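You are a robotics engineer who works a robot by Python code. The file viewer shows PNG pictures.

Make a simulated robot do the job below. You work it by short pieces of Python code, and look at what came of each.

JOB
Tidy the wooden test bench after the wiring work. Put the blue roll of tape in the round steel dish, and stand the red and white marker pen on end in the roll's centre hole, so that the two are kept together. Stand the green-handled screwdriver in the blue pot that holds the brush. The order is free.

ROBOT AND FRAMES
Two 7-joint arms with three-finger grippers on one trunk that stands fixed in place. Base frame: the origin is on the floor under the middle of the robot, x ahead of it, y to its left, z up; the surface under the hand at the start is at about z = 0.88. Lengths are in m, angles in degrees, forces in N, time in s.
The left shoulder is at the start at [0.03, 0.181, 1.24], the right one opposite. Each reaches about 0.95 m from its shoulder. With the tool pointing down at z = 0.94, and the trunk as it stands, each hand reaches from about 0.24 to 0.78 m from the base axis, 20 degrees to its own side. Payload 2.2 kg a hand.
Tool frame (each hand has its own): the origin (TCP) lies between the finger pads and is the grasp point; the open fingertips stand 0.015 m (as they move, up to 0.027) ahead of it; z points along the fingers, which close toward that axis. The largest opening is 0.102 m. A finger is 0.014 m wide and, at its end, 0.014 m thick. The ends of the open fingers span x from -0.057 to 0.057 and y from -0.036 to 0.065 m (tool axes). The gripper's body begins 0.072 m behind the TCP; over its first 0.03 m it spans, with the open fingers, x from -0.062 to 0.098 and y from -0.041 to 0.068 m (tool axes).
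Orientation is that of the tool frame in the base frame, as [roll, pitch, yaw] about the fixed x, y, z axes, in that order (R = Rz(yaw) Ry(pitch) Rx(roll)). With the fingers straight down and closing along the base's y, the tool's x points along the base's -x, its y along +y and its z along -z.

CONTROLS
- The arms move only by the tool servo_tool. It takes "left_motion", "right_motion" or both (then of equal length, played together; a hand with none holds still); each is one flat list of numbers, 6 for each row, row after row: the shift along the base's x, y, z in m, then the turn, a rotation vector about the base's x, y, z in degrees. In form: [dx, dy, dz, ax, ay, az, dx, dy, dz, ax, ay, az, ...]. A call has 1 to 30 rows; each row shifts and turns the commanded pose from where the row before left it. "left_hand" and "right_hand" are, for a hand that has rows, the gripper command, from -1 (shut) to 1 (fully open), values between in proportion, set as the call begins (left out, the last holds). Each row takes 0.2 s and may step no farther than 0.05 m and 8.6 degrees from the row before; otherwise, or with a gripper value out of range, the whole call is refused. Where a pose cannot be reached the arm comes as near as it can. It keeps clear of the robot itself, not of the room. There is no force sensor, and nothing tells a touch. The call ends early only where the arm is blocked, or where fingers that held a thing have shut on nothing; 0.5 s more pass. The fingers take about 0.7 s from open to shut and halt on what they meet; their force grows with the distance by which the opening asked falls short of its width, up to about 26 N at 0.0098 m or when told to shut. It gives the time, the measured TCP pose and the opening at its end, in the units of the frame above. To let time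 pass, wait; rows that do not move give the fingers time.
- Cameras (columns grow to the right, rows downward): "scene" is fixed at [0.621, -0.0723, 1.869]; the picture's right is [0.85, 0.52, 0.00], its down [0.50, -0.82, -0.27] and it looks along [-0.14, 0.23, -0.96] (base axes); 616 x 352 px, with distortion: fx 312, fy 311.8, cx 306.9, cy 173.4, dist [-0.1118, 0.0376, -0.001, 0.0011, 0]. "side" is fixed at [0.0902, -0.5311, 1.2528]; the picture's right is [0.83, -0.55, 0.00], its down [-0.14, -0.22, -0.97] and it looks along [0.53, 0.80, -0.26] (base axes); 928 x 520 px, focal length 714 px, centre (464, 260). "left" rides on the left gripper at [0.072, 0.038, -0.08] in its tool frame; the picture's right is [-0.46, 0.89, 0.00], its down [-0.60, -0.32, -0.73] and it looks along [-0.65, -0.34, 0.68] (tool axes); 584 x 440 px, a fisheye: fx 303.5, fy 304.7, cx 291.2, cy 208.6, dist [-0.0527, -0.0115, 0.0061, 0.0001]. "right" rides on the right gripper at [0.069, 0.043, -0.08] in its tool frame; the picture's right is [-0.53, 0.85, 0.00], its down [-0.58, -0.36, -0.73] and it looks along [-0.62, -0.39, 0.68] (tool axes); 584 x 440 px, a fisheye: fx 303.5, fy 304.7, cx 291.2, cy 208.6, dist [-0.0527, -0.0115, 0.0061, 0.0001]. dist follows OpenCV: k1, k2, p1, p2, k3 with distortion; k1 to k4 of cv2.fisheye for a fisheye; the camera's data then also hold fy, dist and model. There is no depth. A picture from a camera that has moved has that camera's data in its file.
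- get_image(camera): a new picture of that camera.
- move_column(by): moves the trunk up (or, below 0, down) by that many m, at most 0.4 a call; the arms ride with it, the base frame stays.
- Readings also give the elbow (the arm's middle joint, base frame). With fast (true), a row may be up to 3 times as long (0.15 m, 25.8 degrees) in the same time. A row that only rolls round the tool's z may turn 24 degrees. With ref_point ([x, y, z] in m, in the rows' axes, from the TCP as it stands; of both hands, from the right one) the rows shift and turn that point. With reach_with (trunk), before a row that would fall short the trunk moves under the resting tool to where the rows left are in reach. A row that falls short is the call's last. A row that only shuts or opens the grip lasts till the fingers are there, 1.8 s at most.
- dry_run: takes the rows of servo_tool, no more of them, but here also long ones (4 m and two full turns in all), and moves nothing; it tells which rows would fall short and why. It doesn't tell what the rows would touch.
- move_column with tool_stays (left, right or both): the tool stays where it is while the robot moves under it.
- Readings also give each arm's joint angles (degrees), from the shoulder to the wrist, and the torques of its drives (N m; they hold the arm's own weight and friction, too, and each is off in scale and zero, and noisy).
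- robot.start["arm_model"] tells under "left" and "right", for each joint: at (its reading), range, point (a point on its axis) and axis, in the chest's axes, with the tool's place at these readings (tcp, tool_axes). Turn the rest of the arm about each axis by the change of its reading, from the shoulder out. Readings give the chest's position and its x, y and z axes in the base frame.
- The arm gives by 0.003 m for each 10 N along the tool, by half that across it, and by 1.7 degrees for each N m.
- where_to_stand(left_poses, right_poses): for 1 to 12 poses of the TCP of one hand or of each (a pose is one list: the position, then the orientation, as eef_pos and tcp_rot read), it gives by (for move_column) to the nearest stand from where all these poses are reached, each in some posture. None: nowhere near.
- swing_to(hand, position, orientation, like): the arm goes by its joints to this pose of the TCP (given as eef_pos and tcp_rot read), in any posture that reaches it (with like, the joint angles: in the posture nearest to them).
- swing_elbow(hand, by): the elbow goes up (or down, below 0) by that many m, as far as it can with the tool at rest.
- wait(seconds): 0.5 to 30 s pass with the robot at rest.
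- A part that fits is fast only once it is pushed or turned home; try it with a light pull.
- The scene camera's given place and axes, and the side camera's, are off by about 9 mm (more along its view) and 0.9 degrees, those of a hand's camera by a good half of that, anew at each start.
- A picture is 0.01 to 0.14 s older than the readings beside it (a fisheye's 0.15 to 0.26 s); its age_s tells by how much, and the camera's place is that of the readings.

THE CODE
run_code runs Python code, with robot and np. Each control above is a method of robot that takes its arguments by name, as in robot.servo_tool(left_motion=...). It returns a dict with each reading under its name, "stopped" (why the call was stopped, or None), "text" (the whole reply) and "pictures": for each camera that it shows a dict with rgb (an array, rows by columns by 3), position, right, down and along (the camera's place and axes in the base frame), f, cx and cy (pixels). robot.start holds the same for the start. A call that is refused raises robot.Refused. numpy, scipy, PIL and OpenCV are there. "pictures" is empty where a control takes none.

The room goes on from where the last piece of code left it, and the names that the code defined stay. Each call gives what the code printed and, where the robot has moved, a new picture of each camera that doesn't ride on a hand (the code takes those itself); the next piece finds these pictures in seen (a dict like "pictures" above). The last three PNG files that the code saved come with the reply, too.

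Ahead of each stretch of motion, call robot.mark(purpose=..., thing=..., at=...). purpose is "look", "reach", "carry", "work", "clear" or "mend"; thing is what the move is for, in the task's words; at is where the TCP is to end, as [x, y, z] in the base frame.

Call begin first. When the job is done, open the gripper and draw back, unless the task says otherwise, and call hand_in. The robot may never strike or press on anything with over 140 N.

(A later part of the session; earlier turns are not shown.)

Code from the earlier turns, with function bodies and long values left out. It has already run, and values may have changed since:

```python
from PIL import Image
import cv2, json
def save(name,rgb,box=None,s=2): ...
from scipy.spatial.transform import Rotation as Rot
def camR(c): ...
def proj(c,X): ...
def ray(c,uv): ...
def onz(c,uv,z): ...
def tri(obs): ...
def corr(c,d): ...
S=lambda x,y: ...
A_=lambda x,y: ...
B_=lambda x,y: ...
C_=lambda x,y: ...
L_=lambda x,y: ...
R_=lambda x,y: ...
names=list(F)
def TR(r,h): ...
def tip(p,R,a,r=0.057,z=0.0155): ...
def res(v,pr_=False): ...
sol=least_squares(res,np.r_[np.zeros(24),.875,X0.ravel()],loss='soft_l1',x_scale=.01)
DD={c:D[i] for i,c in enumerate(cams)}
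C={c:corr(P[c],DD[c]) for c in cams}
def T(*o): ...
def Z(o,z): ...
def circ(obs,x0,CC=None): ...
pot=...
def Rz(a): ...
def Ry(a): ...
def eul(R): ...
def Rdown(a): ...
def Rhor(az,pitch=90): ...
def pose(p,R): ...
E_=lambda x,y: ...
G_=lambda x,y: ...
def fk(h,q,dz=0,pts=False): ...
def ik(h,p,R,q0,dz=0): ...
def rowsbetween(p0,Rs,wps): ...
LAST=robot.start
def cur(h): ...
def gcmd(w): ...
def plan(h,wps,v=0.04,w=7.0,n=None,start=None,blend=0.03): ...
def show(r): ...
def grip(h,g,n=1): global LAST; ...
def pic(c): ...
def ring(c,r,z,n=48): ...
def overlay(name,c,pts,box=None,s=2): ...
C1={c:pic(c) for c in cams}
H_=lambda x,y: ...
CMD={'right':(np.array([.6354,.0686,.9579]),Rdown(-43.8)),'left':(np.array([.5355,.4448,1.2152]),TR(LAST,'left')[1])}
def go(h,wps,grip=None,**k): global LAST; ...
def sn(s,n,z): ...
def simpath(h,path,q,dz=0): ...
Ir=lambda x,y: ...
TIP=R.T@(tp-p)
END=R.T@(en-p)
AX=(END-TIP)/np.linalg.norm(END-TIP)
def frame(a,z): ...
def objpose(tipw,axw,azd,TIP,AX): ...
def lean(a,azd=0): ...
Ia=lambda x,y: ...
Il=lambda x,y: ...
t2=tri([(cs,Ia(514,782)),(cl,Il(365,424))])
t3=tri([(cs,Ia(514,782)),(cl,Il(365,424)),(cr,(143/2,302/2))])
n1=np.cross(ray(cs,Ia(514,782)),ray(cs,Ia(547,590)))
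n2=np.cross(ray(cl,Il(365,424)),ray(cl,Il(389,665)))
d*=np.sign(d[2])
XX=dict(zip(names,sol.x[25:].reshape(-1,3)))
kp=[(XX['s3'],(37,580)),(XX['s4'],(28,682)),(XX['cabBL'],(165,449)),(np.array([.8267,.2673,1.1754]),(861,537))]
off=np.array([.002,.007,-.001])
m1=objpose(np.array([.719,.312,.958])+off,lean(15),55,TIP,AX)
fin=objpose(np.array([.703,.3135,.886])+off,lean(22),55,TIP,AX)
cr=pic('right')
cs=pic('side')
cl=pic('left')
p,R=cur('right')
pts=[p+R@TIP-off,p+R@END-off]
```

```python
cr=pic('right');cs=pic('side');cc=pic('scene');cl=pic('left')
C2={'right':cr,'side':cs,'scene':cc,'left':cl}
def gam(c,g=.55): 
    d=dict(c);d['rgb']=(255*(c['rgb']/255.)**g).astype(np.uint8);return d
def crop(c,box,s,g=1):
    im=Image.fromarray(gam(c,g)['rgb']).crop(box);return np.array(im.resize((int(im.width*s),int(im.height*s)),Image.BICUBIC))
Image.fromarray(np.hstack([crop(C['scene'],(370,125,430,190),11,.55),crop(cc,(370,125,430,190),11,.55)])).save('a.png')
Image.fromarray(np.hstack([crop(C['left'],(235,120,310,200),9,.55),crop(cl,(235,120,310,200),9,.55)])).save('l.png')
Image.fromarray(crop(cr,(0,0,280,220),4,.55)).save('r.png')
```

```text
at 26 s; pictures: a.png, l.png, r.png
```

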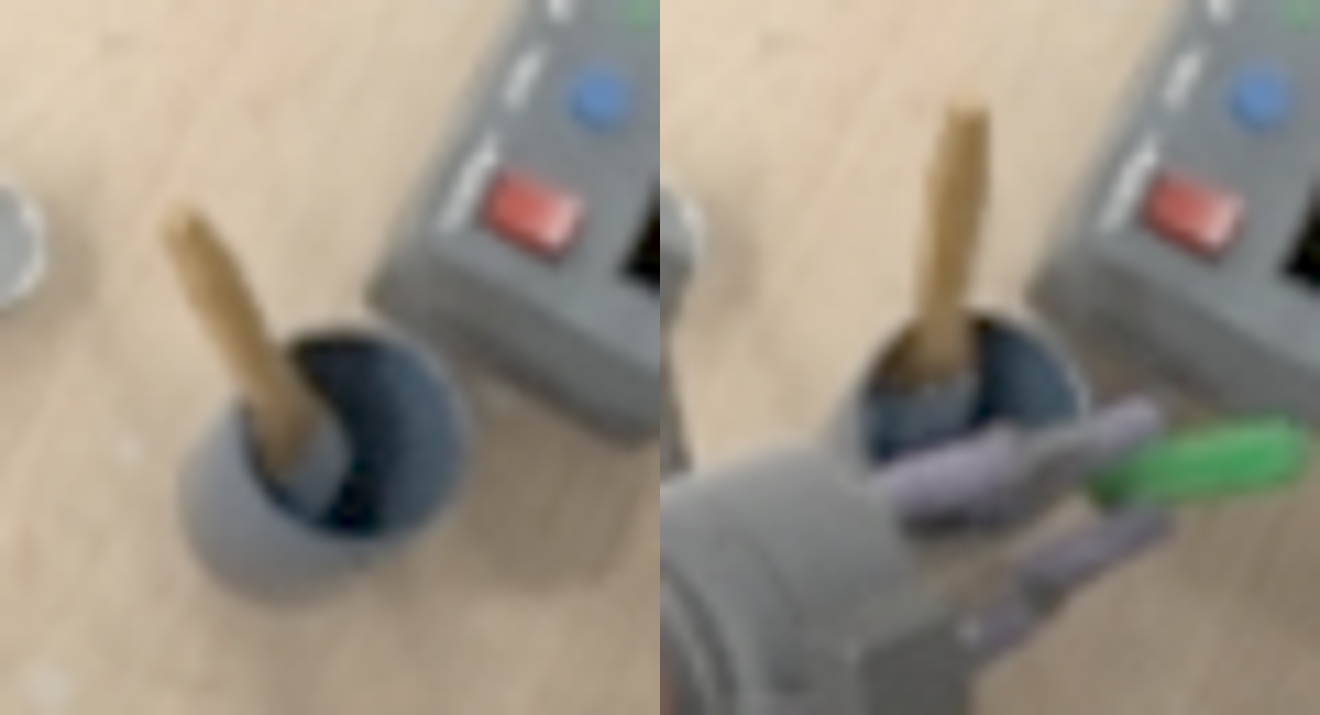

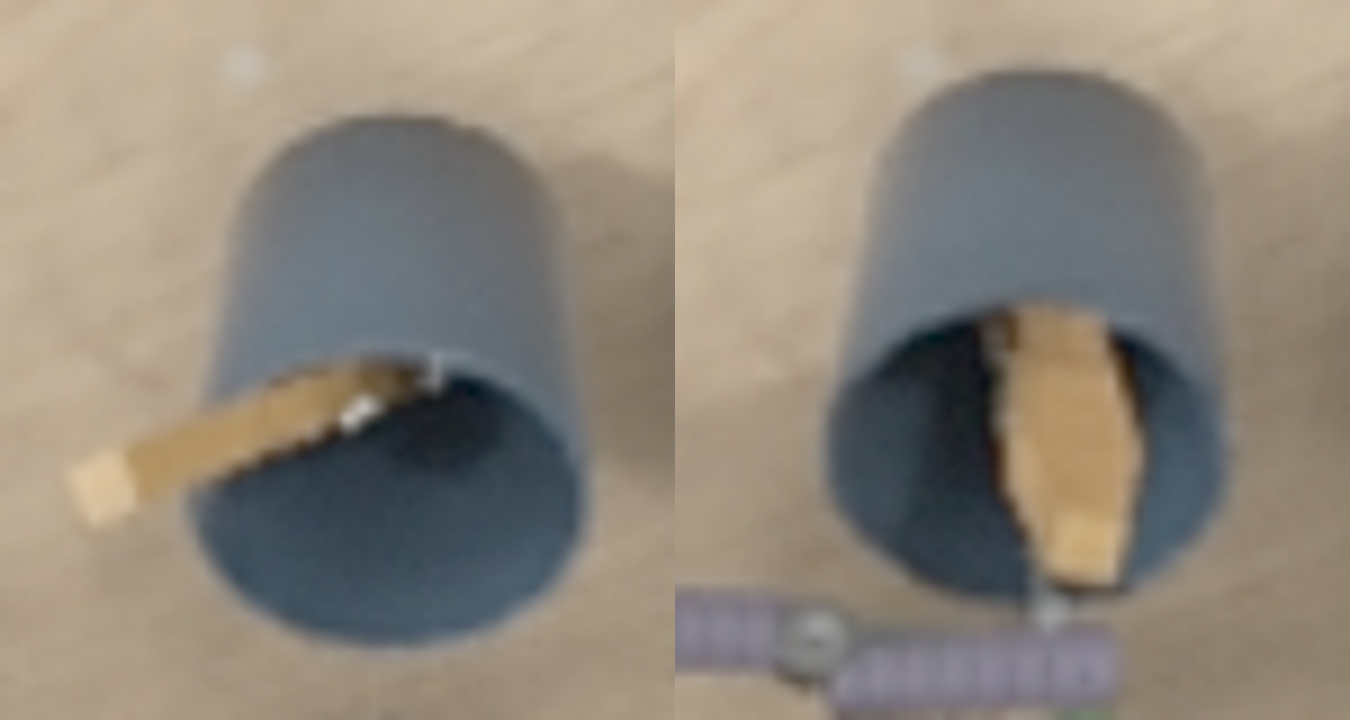

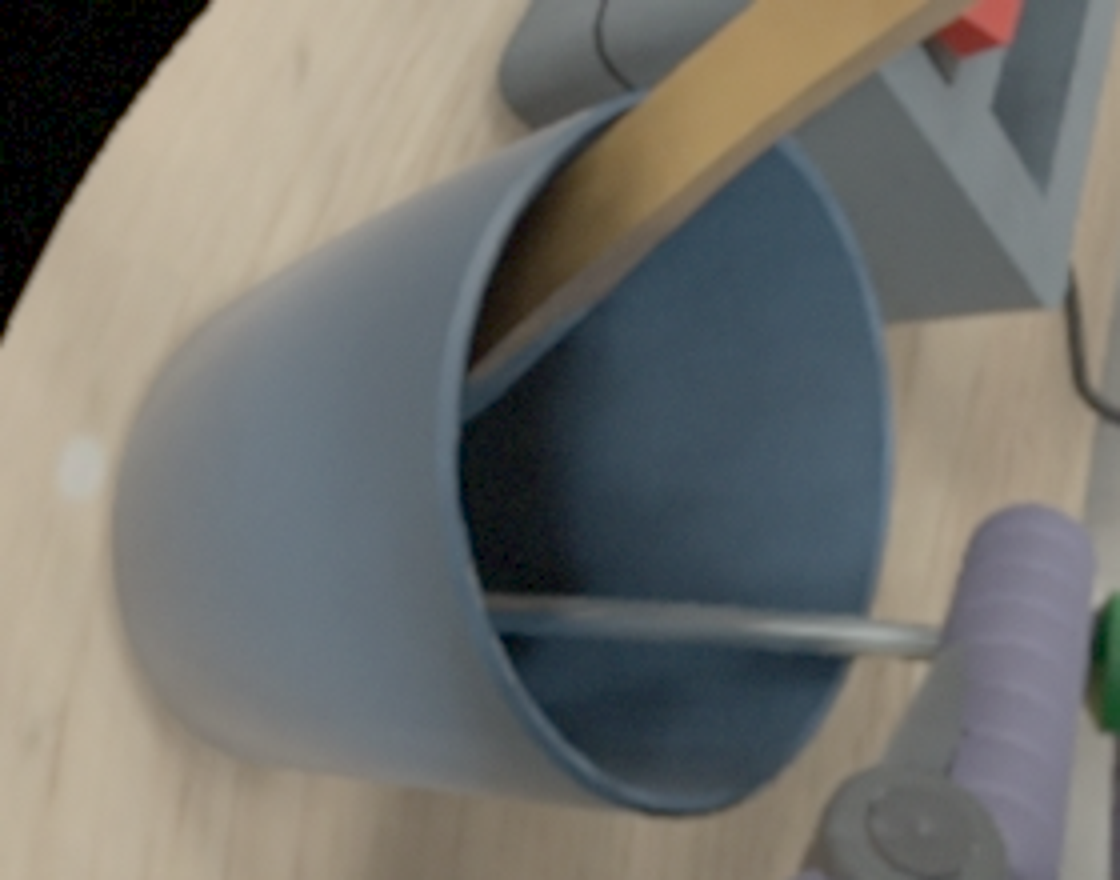

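```python
Sc=lambda x,y:(370+x/11,125+y/11); Lf=lambda x,y:(235+x/9,120+y/9); Sd=lambda x,y:(400+x/5,130+y/5)
top0=tri([(C['scene'],Sc(177,212)),(C['left'],Lf(100,487)),(C['side'],B_(886,121)[1])])
top1=tri([(cc,Sc(968-660,98)),(cl,Lf(1085-675,545)),(cs,Sd(230,418))]);print(top0,top1)
pot1=circ([('left',Lf(826-675,445)),('left',Lf(1231-675,455)),('left',Lf(1000-675,603)),('left',Lf(960-675,318)),('left',Lf(1130-675,330)),('side',Sd(324,703)),('side',Sd(420,731)),('scene',Sc(1090-660,410)),('scene',Sc(1000-660,306)),('scene',Sc(860-660,420))],[.71,.33,.9536,.033],C2)
for nm,c,pp in [('old',C['scene'],[(278,484),(336,408)]),('new',cc,[(866-660,394),(977-660,374)])]:
    for z in [.93,.935]:
        a,b=[onz(c,Sc(*u),z) for u in pp];m=(a+b)/2;t=top0 if nm=='old' else top1;ax=(t-m)/np.linalg.norm(t-m)
        print(nm,a.round(4),b.round(4),'w',np.linalg.norm(a-b).round(4),'az',np.degrees(np.arctan2(*(b-a)[1::-1])).round(0),'axis',ax.round(3),np.linalg.norm(t-m).round(3),'bottom',(m-ax*(z-.885)/ax[2]).round(3))
n1=np.cross(ray(cr,(245/2,307/2)),ray(cr,(880/2,377/2)));Il=lambda x,y:(170+x/5,110+y/5)
n2=np.cross(ray(cl,Il(533,388)),ray(cl,Il(588,685)))
d=np.cross(n1,n2);d/=np.linalg.norm(d);d*=np.sign(d[2]);print(d,R@AX,p+R@TIP-off)
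kp=[(XX['s2'],(39,583)),(XX['s3'],(219,692)),(XX['s4'],(213,806)),(np.array([.8267,.2673,1.1754]),(1108,567))]
for X,u in kp: print(2*proj(cr,X),u)
print(LAST['right_joint torques'])
```

```text
[0.64368193 0.32921374 1.02429398] [0.65888807 0.36745081 1.04094204]
[0.7063 0.3283 0.9542 0.0325] 0.63
old [0.7085 0.3151 0.93  ] [0.7131 0.3444 0.93  ] w 0.0296 az 81.0 axis [-0.58  -0.005  0.815] 0.116 bottom [0.743 0.33  0.885]
old [0.708  0.3131 0.935 ] [0.7126 0.3421 0.935 ] w 0.0294 az 81.0 axis [-0.598  0.014  0.802] 0.111 bottom [0.748 0.327 0.885]
new [0.6786 0.3289 0.93  ] [0.7038 0.3509 0.93  ] w 0.0335 az 41.0 axis [-0.272  0.232  0.934] 0.119 bottom [0.704 0.329 0.885]
new [0.6782 0.3267 0.935 ] [0.7033 0.3486 0.935 ] w 0.0333 az 41.0 axis [-0.278  0.26   0.925] 0.115 bottom [0.706 0.324 0.885]
[0.35834567 0.01773714 0.93342047] [ 0.3701253  -0.00252781  0.9289784 ] [0.70303882 0.31375398 0.88523562]
[[ 24.38097835 597.58117258]] (39, 583)
[[207.15363989 702.60483706]] (219, 692)
[[204.68298977 813.38522493]] (213, 806)
[[1103.559494    581.36999577]] (1108, 567)
[-8.98, -25.66, -15.81, -8.46, 0.48, 1.48, -0.07]
at 26 s; pictures: none, as the robot has not moved
```

```python
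robot.mark(purpose='clear',thing='green-handled screwdriver',at=[.52,-.2,1.15])
grip('right',gcmd(.04))
cr=pic('right');cs=pic('side');cc=pic('scene');cl=pic('left')
Image.fromarray(crop(cc,(360,115,450,200),11,.6)).save('a.png')
Image.fromarray(crop(cl,(200,110,340,270),7,.6)).save('l.png')
Image.fromarray(crop(cr,(0,0,584,440),2,.7)).save('r.png')
```

```text
t 26.9 stopped None chest [0.0053, 0.0032, 1.2385]
left [0.5356, 0.4449, 1.2152] [-179.9, -0.1, -179.9] 0.0999 [19.1, 21.6, 4.3, 77.0, -20.0, 71.3, -13.6]
right [0.733, 0.3045, 0.9921] [104.7, 23.2, 150.9] 0.0378 [-20.9, 77.0, 32.9, 26.2, 116.1, 28.4, -81.5]
at 27 s; pictures: scene, side, a.png, l.png, r.png
```

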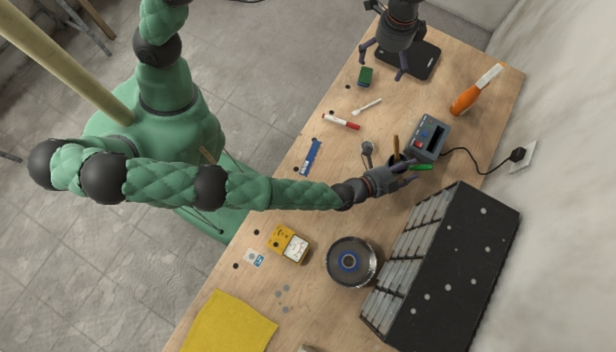

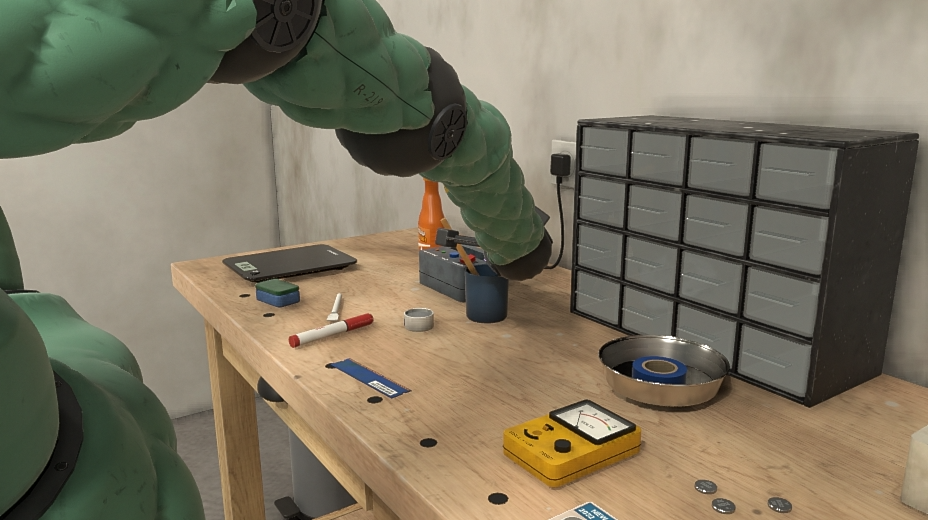

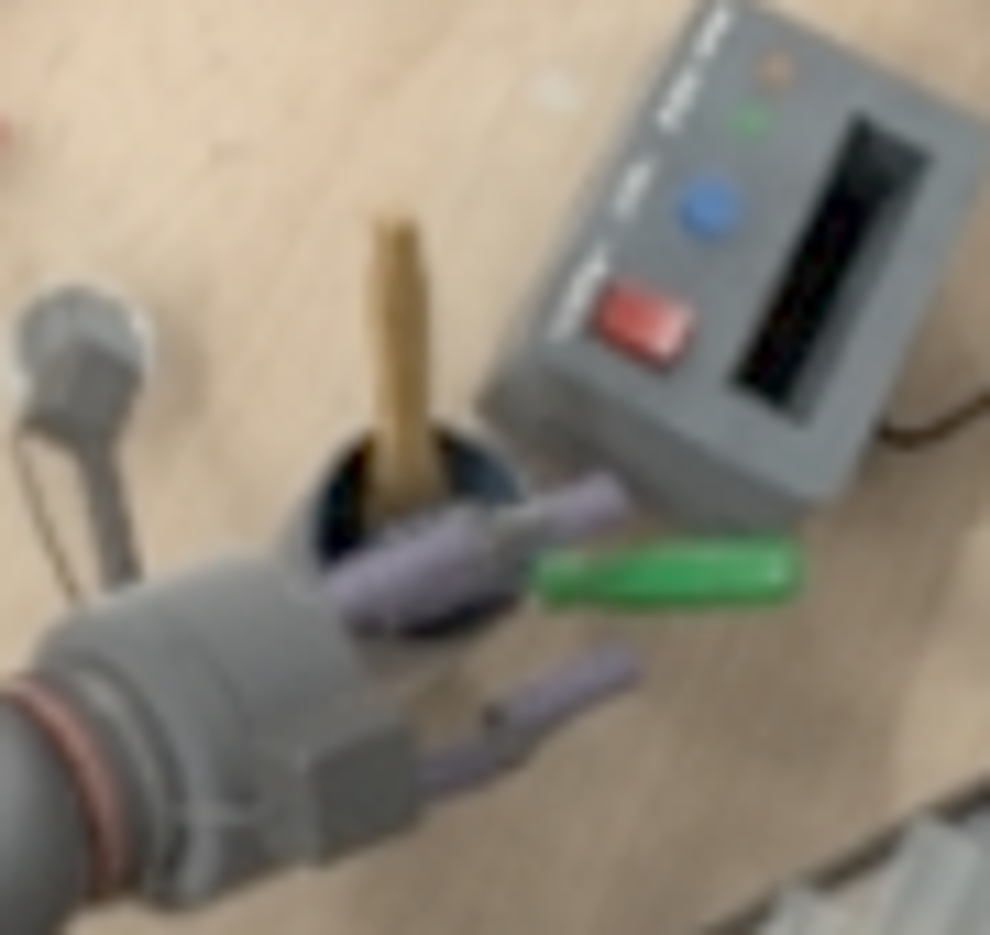

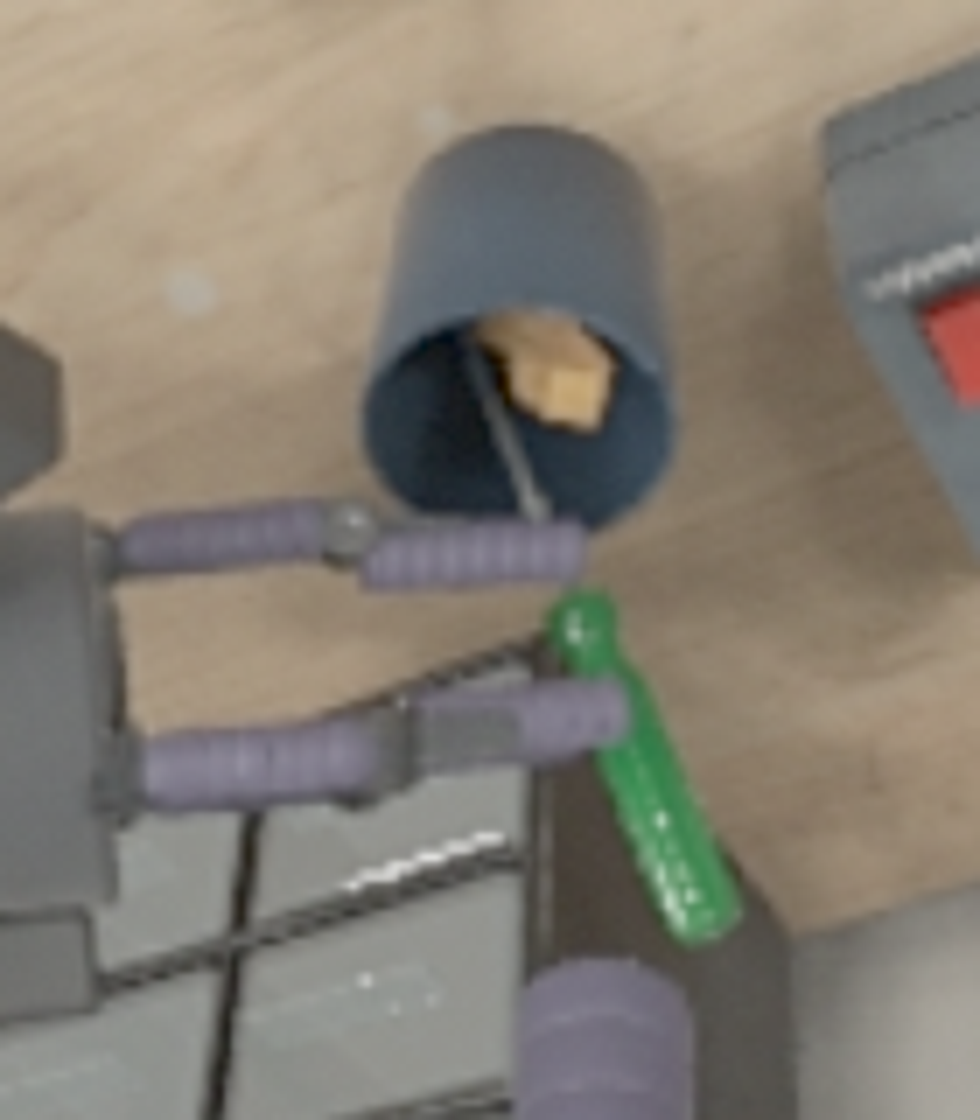

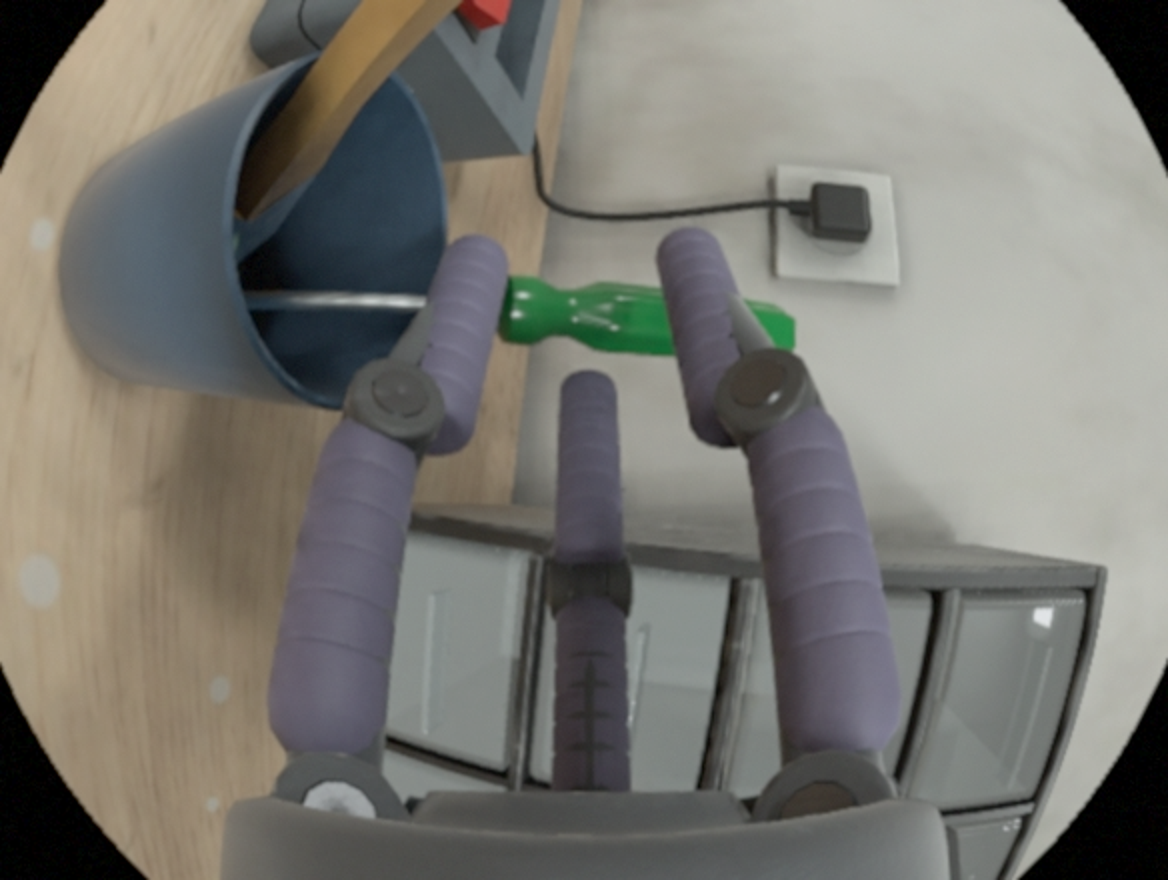

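```python
p0,Rr0=CMD['right']
W=[(p0-.055*Rr0[:,2],Rr0),([.62,.13,1.09],Rr0),([.52,-.11,1.22],Rr0)]
rows,path=plan('right',W,start=CMD['right'],v=.043)
t=robot.dry_run(right_motion=rows)['text'];print(t)
simpath('right',path,LAST['right_joint angles'])
if t.startswith('every'):
    robot.mark(purpose='clear',thing='green-handled screwdriver',at=[.52,-.11,1.22])
    go('right',W,v=.043)
cr=pic('right');cs=pic('side');cc=pic('scene');cl=pic('left')
C3={'right':cr,'side':cs,'scene':cc,'left':cl}
Image.fromarray(crop(cc,(360,115,450,200),11,.6)).save('a.png')
Image.fromarray(crop(cl,(200,110,340,270),7,.6)).save('l.png')
Image.fromarray(crop(cs,(420,200,570,330),7,.8)).save('s.png')
```

```text
every row is in reach
[0.725 0.291 0.996] [-20.  72.  38.  29. 118.  29. -84.] 0.0 wrist [0.59 0.11 1.06]
[0.707 0.266 1.004] [-19.  63.  46.  33. 121.  32. -88.] 0.0 wrist [0.58 0.08 1.06]
[0.686 0.235 1.018] [-17.  52.  53.  39. 123.  34. -92.] 0.0 wrist [0.56 0.05 1.08]
[0.666 0.206 1.037] [-16.  43.  58.  46. 123.  36. -95.] 0.0 wrist [0.54 0.02 1.1 ]
[0.647 0.177 1.058] [-14.  34.  62.  52. 123.  38. -96.] 0.0 wrist [ 0.52 -0.01  1.12]
[0.63  0.148 1.078] [-12.  26.  64.  59. 121.  39. -96.] 0.0 wrist [ 0.5  -0.04  1.14]
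[0.613 0.117 1.098] [-10.  18.  65.  65. 119.  40. -95.] 0.0 wrist [ 0.48 -0.07  1.16]
[0.598 0.085 1.116] [ -7.  12.  66.  72. 116.  41. -94.] 0.0 wrist [ 0.47 -0.1   1.18]
[0.582 0.053 1.134] [ -4.   6.  65.  78. 112.  42. -92.] 0.0 wrist [ 0.45 -0.13  1.19]
[0.568 0.021 1.152] [ -1.   0.  63.  83. 107.  44. -89.] 0.0 wrist [ 0.44 -0.16  1.21]
[ 0.554 -0.012  1.17 ] [  3.  -4.  61.  88. 102.  45. -86.] 0.0 wrist [ 0.42 -0.2   1.23]
[ 0.541 -0.046  1.188] [  6.  -8.  58.  92.  96.  47. -82.] 0.0 wrist [ 0.41 -0.23  1.25]
[ 0.53  -0.078  1.204] [ 10. -11.  55.  95.  91.  49. -79.] 0.0 wrist [ 0.4  -0.26  1.26]
[ 0.523 -0.099  1.215] [ 13. -12.  53.  97.  87.  51. -76.] 0.0 wrist [ 0.39 -0.28  1.28]
[ 0.52 -0.11  1.22] [ 14. -13.  52.  97.  85.  52. -75.] 0.0 wrist [ 0.39 -0.29  1.28]
15 rows
t 31.1 stopped None chest [0.0036, 0.0015, 1.2381]
left [0.5355, 0.4438, 1.2149] [-179.9, -0.1, -179.9] 0.0999 [19.3, 22.0, 4.3, 76.7, -19.9, 71.2, -13.7]
right [0.5203, -0.1094, 1.2204] [104.7, 23.2, 150.9] 0.0378 [14.4, -14.4, 55.8, 95.3, 85.3, 52.2, -75.4]
err [0.0003 0.0006 0.0004]
at 31 s; pictures: scene, side, a.png, l.png, s.png
```

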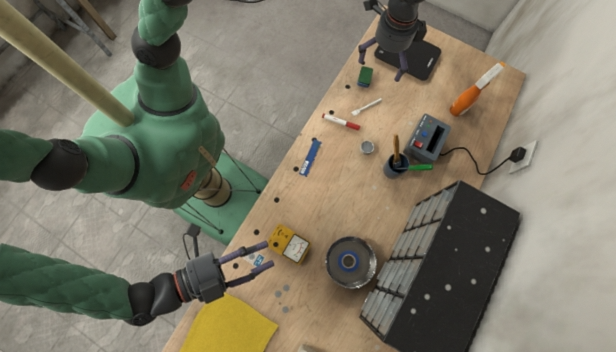

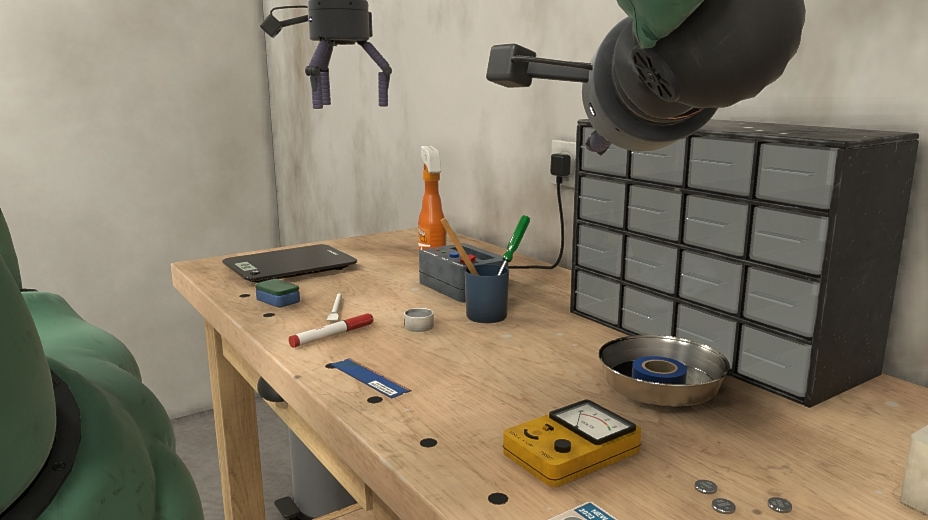

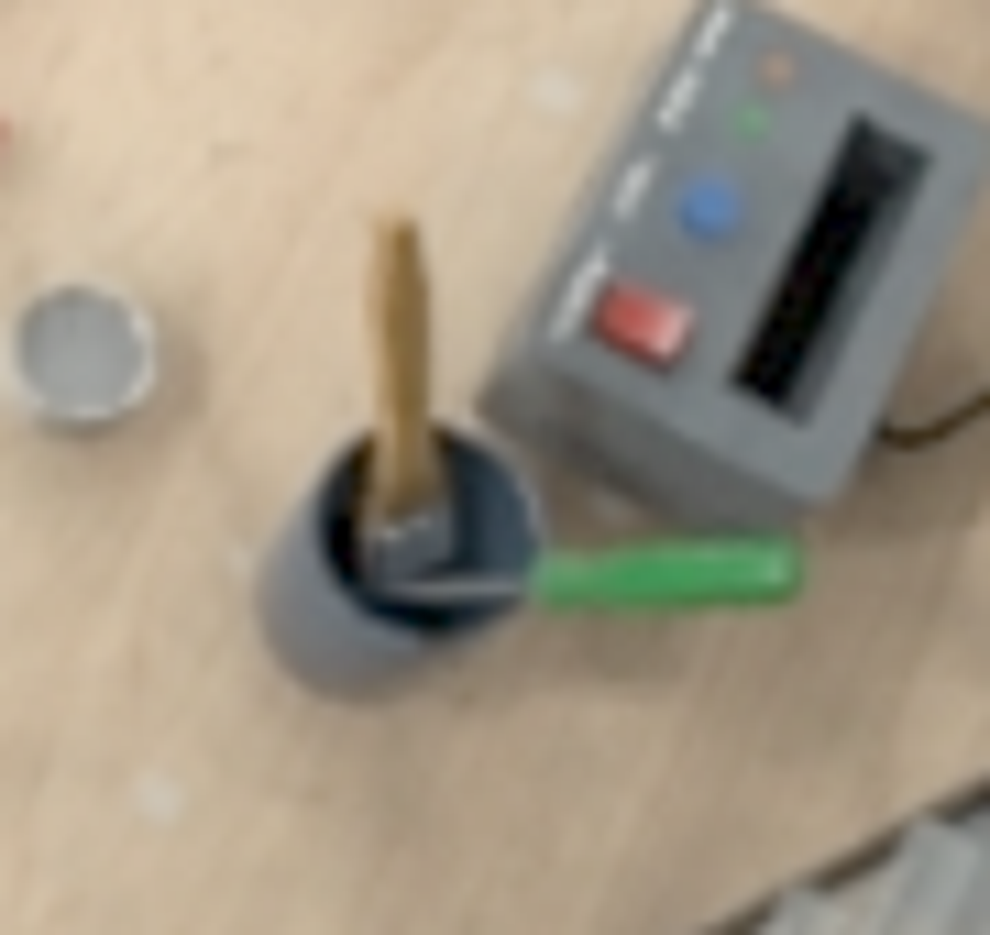

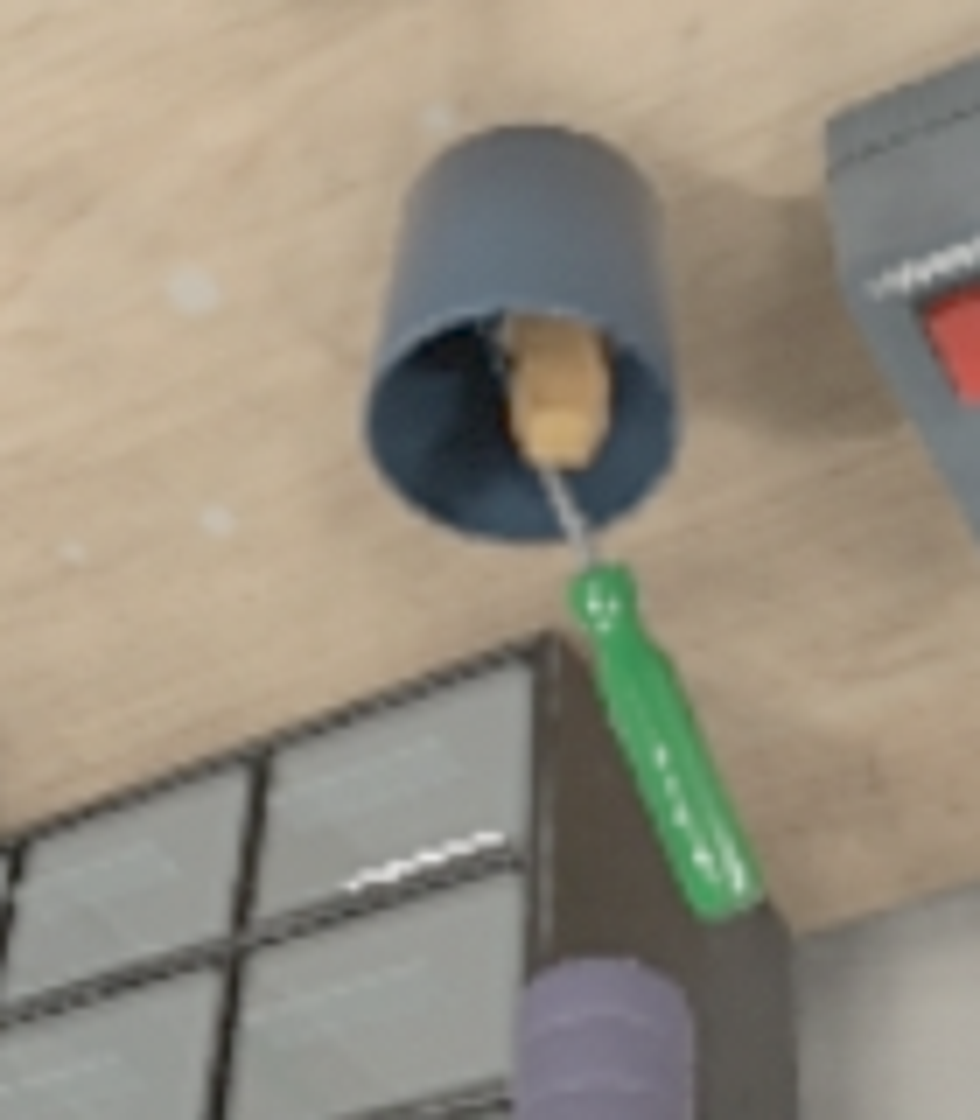

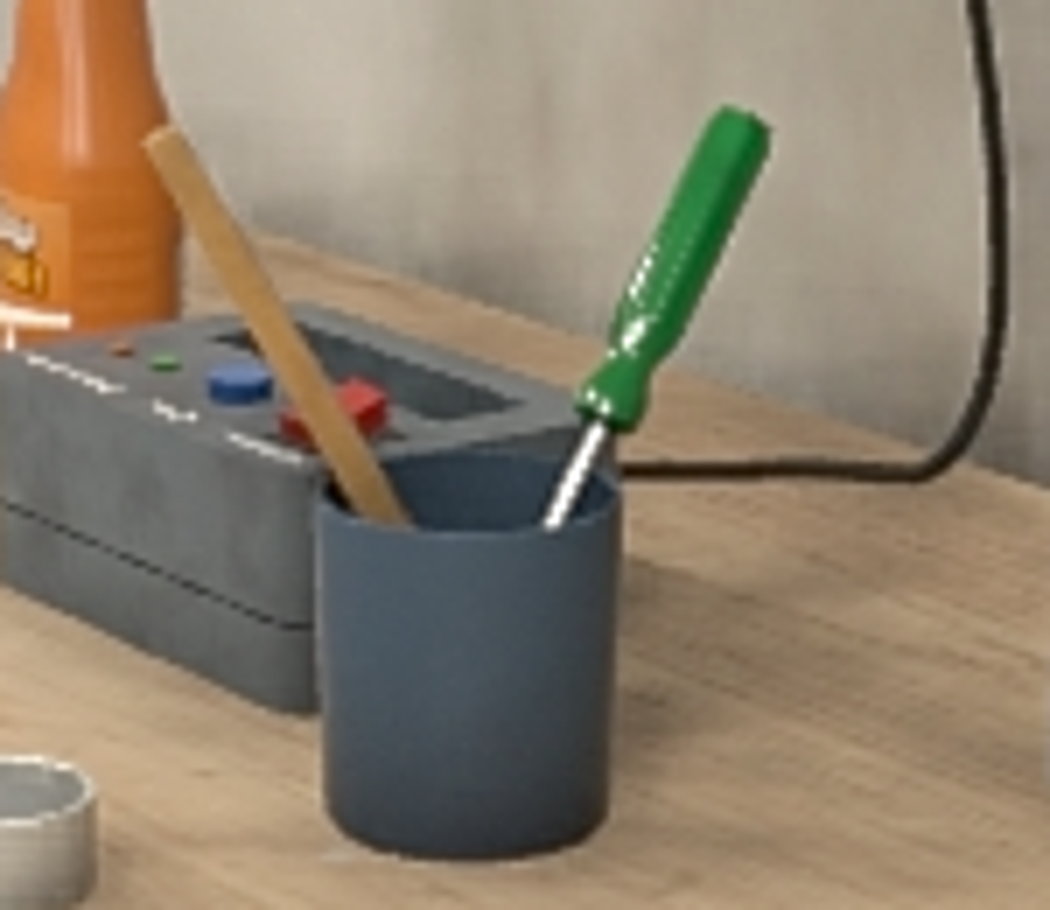

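```python
Sc=lambda x,y:(360+x/11,115+y/11); Lf=lambda x,y:(200+x/7,110+y/7); Sd=lambda x,y:(420+x/7,200+y/7)
top2=tri([(cc,Sc(396,214)),(cl,Lf(561,438)),(cs,Sd(160,136))])
def axis2(a,b):
    n1=np.cross(ray(a[0],a[1]),ray(a[0],a[2]));n2=np.cross(ray(b[0],b[1]),ray(b[0],b[2]))
    d=np.cross(n1,n2);d/=np.linalg.norm(d);return d*np.sign(d[2])
ax2=axis2((cc,Sc(396,214),Sc(406,520)),(cs,Sd(160,136),Sd(385,518)))
ax0=axis2((C['scene'],S(733,424)[1],S(790,528)[1]),(C['side'],B_(886,121)[1],B_(996,290)[1]))
def da(a): return np.degrees([np.arccos(a[2]),np.arctan2(a[1],a[0])]).round(1)
print(top0,ax0,da(ax0),top0-.172*ax0);print(top2,ax2,da(ax2),top2-.172*ax2)
def wdir(c,u1,u2,ax):
    n=np.cross(ray(c,u1),ray(c,u2));w=np.cross(n,ax);w/=np.linalg.norm(w);return w*np.sign(w[1])
w0=wdir(C['scene'],(370+278/11,125+484/11),(370+336/11,125+408/11),ax0);w2=wdir(cc,Sc(362,530),Sc(447,497),ax2)
print(w0,w2)
def Fm(ax,w): return np.c_[w,np.cross(ax,w),ax]
print(np.degrees(Rot.from_matrix(Fm(ax2,w2)@Fm(ax0,w0).T).magnitude()),Rot.from_matrix(Fm(ax2,w2)@Fm(ax0,w0).T).as_rotvec(degrees=True),np.degrees(np.arccos(ax0@ax2)))
se=tri([(cc,Sc(800,570)),(cl,Lf(729,908)),(cs,Sd(748,114))]);sa=axis2((cc,Sc(800,570),Sc(400,590)),(cs,Sd(748,114),Sd(552,525)))
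print(se,sa,da(sa),se-.177*sa)
Image.fromarray(np.hstack([crop(C['left'],(235,150,295,190),11,.8),crop(cl,(250,145,310,185),11,.8)])).save('l.png')
Image.fromarray(np.hstack([crop(C['side'],(435,210,520,330),8,.8),crop(cs,(435,210,520,330),8,.8)])).save('s.png')
overlay('r.png',cr,[])
```

```text
[0.64368193 0.32921374 1.02429398] [-0.5671199  -0.01138468  0.82355656] [  34.6 -178.8] [0.74122656 0.3311719  0.88264225]
[0.65405362 0.36759592 1.03235124] [-0.41629495  0.25791203  0.87188296] [ 29.3 148.2] [0.72565636 0.32323505 0.88238737]
[0.14973553 0.98181677 0.11668375] [0.62697986 0.77589831 0.06984314]
30.317385132543382 [ -0.49702819   5.62378384 -29.78707538] 17.973778570945694
[0.78815593 0.33446014 1.02628515] [0.61391994 0.13446124 0.77783191] [38.9 12.4] [0.6794921  0.31066051 0.8886089 ]
at 31 s; pictures: l.png, s.png, r.png
```

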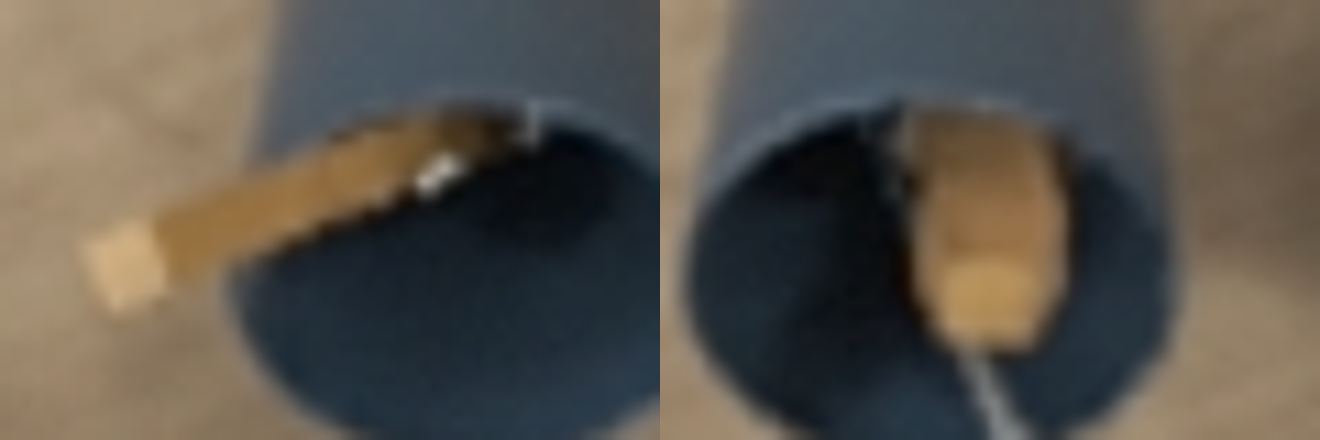

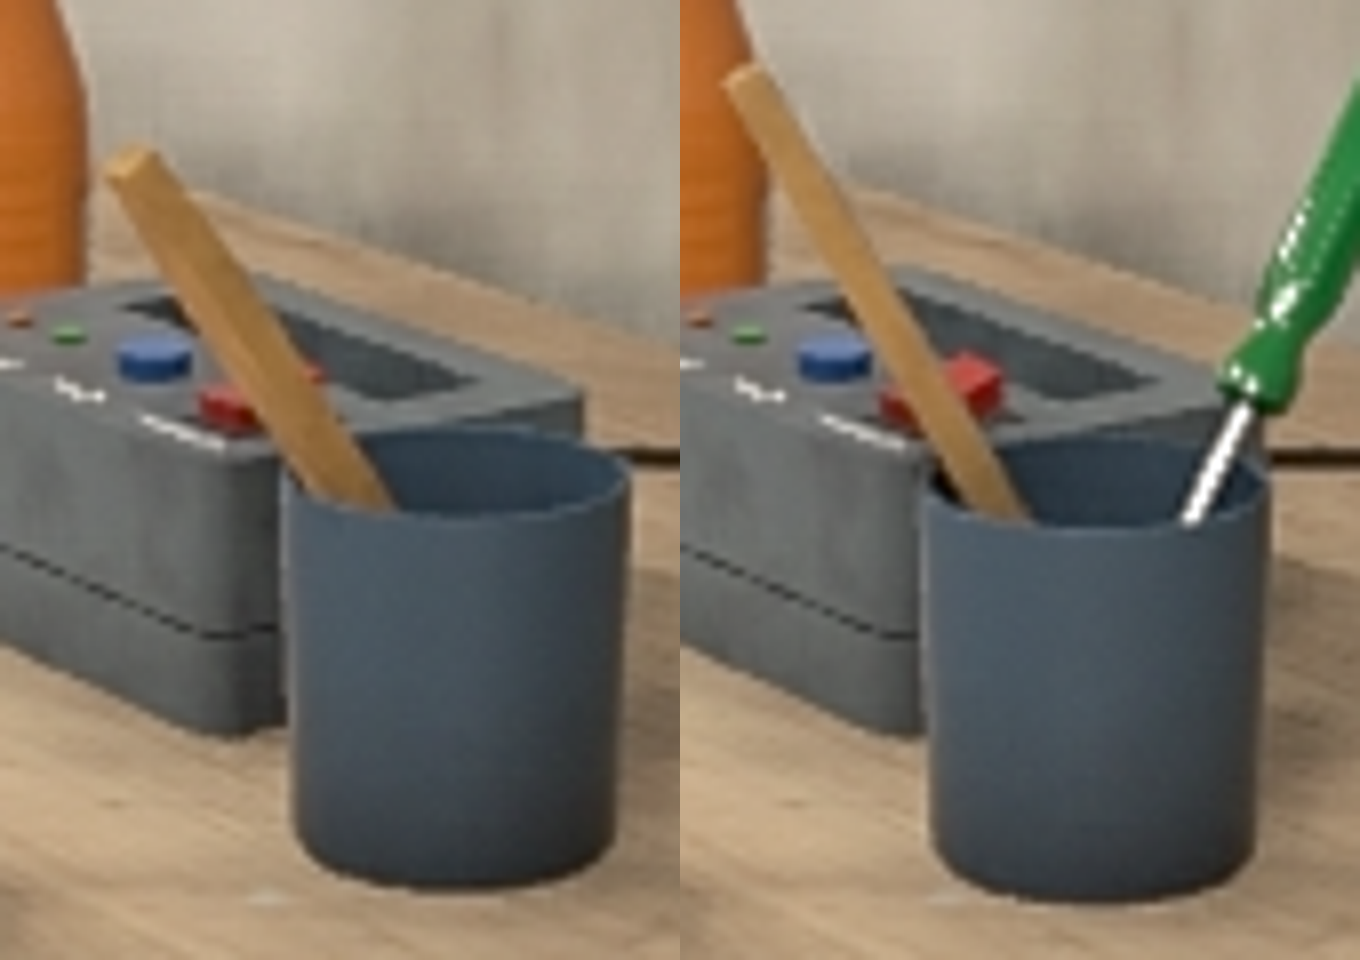

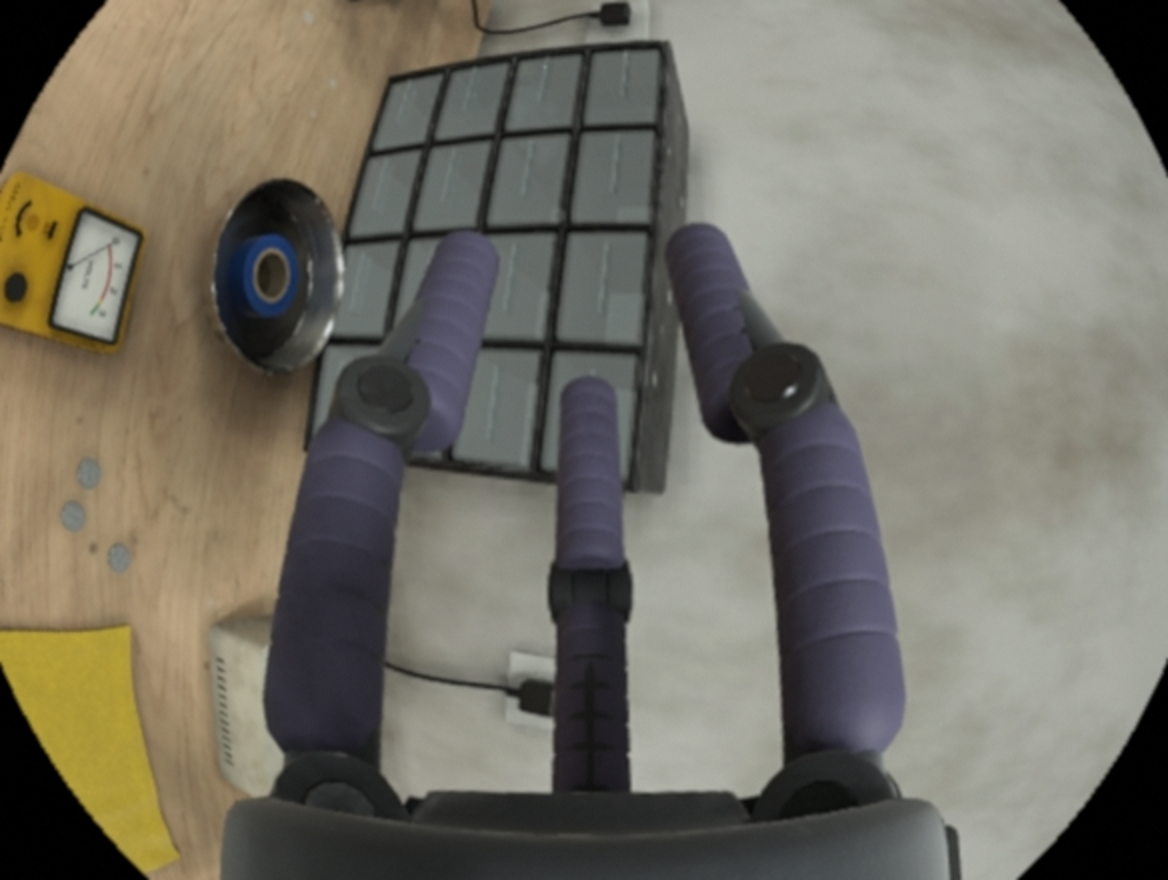

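```python
pot2=circ([('left',Lf(361,425)),('left',Lf(679,430)),('left',Lf(520,546)),('left',Lf(520,301)),('side',Sd(315,490)),('side',Sd(621,492)),('side',Sd(468,535)),('side',Sd(480,450)),('scene',Sc(547,520)),('scene',Sc(314,525)),('scene',Sc(430,642))],[.7075,.329,.954,.033],C3)
def unwrap(cl_,pc,a0,a1):
    th=np.radians(np.arange(a0,a1,.5));zz=np.arange(.948,.884,-.0003)
    TH,ZZ=np.meshgrid(th,zz);r=.0312+(ZZ-.879)/.075*.0015
    X=np.c_[(pc[0]+r*np.cos(TH)).ravel(),(pc[1]+r*np.sin(TH)).ravel(),ZZ.ravel()]
    out=[]
    for c in cl_:
        u=(proj(c,X)-.5).astype(np.float32).reshape(*TH.shape,2)
        out.append(cv2.remap(c['rgb'].astype(np.float32).mean(2),u[...,0],u[...,1],cv2.INTER_CUBIC))
    m=np.log(np.mean(out,0));return cv2.GaussianBlur(m,(0,0),3)-cv2.GaussianBlur(m,(0,0),14)
old=[C['side'],C1['side'],corr(robot.start['pictures']['side'],DD['side'])];new=[pic('side') for i in range(4)]
a=unwrap(old,pot,165,305);b=unwrap(new,pot2,165,305)
a2=unwrap([C['left'],C1['left']],pot,80,220);b2=unwrap([pic('left') for i in range(3)],pot2,80,220)
im=np.hstack([np.vstack([a,b]),np.vstack([a2,b2])]);save('a.png',np.clip(128+im*5000,0,255),s=2.2)
```

```text
[0.7059 0.3268 0.9539 0.0333] 1.01
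at 31 s; pictures: a.png
```

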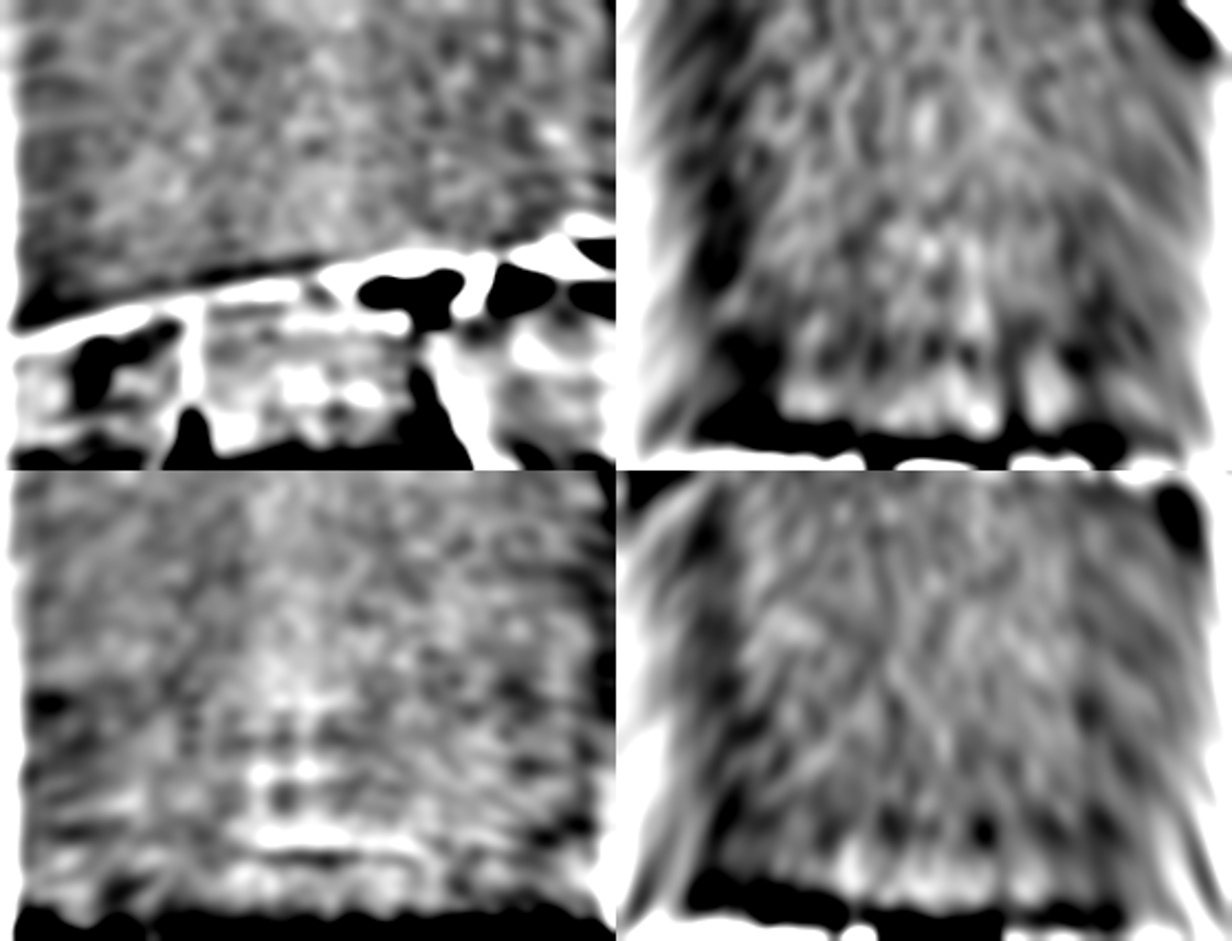

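```python
PC=np.array([.7062,.3272,0])
W=[([.675,.348,1.11],Rdown(-17)),(PC+[0,0,1.06],Rdown(-20)),(PC+[0,0,.985],Rdown(-20))]
rows,path=plan('left',W+[(PC+[0,0,.967],Rdown(-20)),(PC+[0,0,.967],Rdown(-4))],start=CMD['left'])
t=robot.dry_run(left_motion=rows)['text'];print(t)
if t.startswith('every'):
    robot.mark(purpose='mend',thing='blue pot that holds the brush',at=[.706,.327,.967])
    go('left',W,grip=gcmd(.088),v=.036)
cr=pic('right');cs=pic('side');cc=pic('scene');cl=pic('left')
p,R=cur('left');w=LAST['left_gripper_width']
overlay('l.png',cl,[ring(PC,.033,.954)])
overlay('s.png',cs,[tip(p,R,a,w/2+.0075,.021) for a in (90,-30,210)],(400,140,580,330),6)
```

```text
every row is in reach
12 rows
t 34.7 stopped None chest [0.0045, -0.0004, 1.2379]
left [0.7063, 0.327, 0.9866] [-180.0, 0.2, 160.0] 0.0865 [12.1, 62.7, 4.2, 45.2, -21.6, 64.9, -23.5]
right [0.5203, -0.1099, 1.2204] [104.7, 23.2, 150.9] 0.0378 [14.4, -14.6, 55.8, 95.5, 85.4, 52.2, -75.5]
err [ 0.0001 -0.0002  0.0016]
at 35 s; pictures: scene, side, l.png, s.png
```

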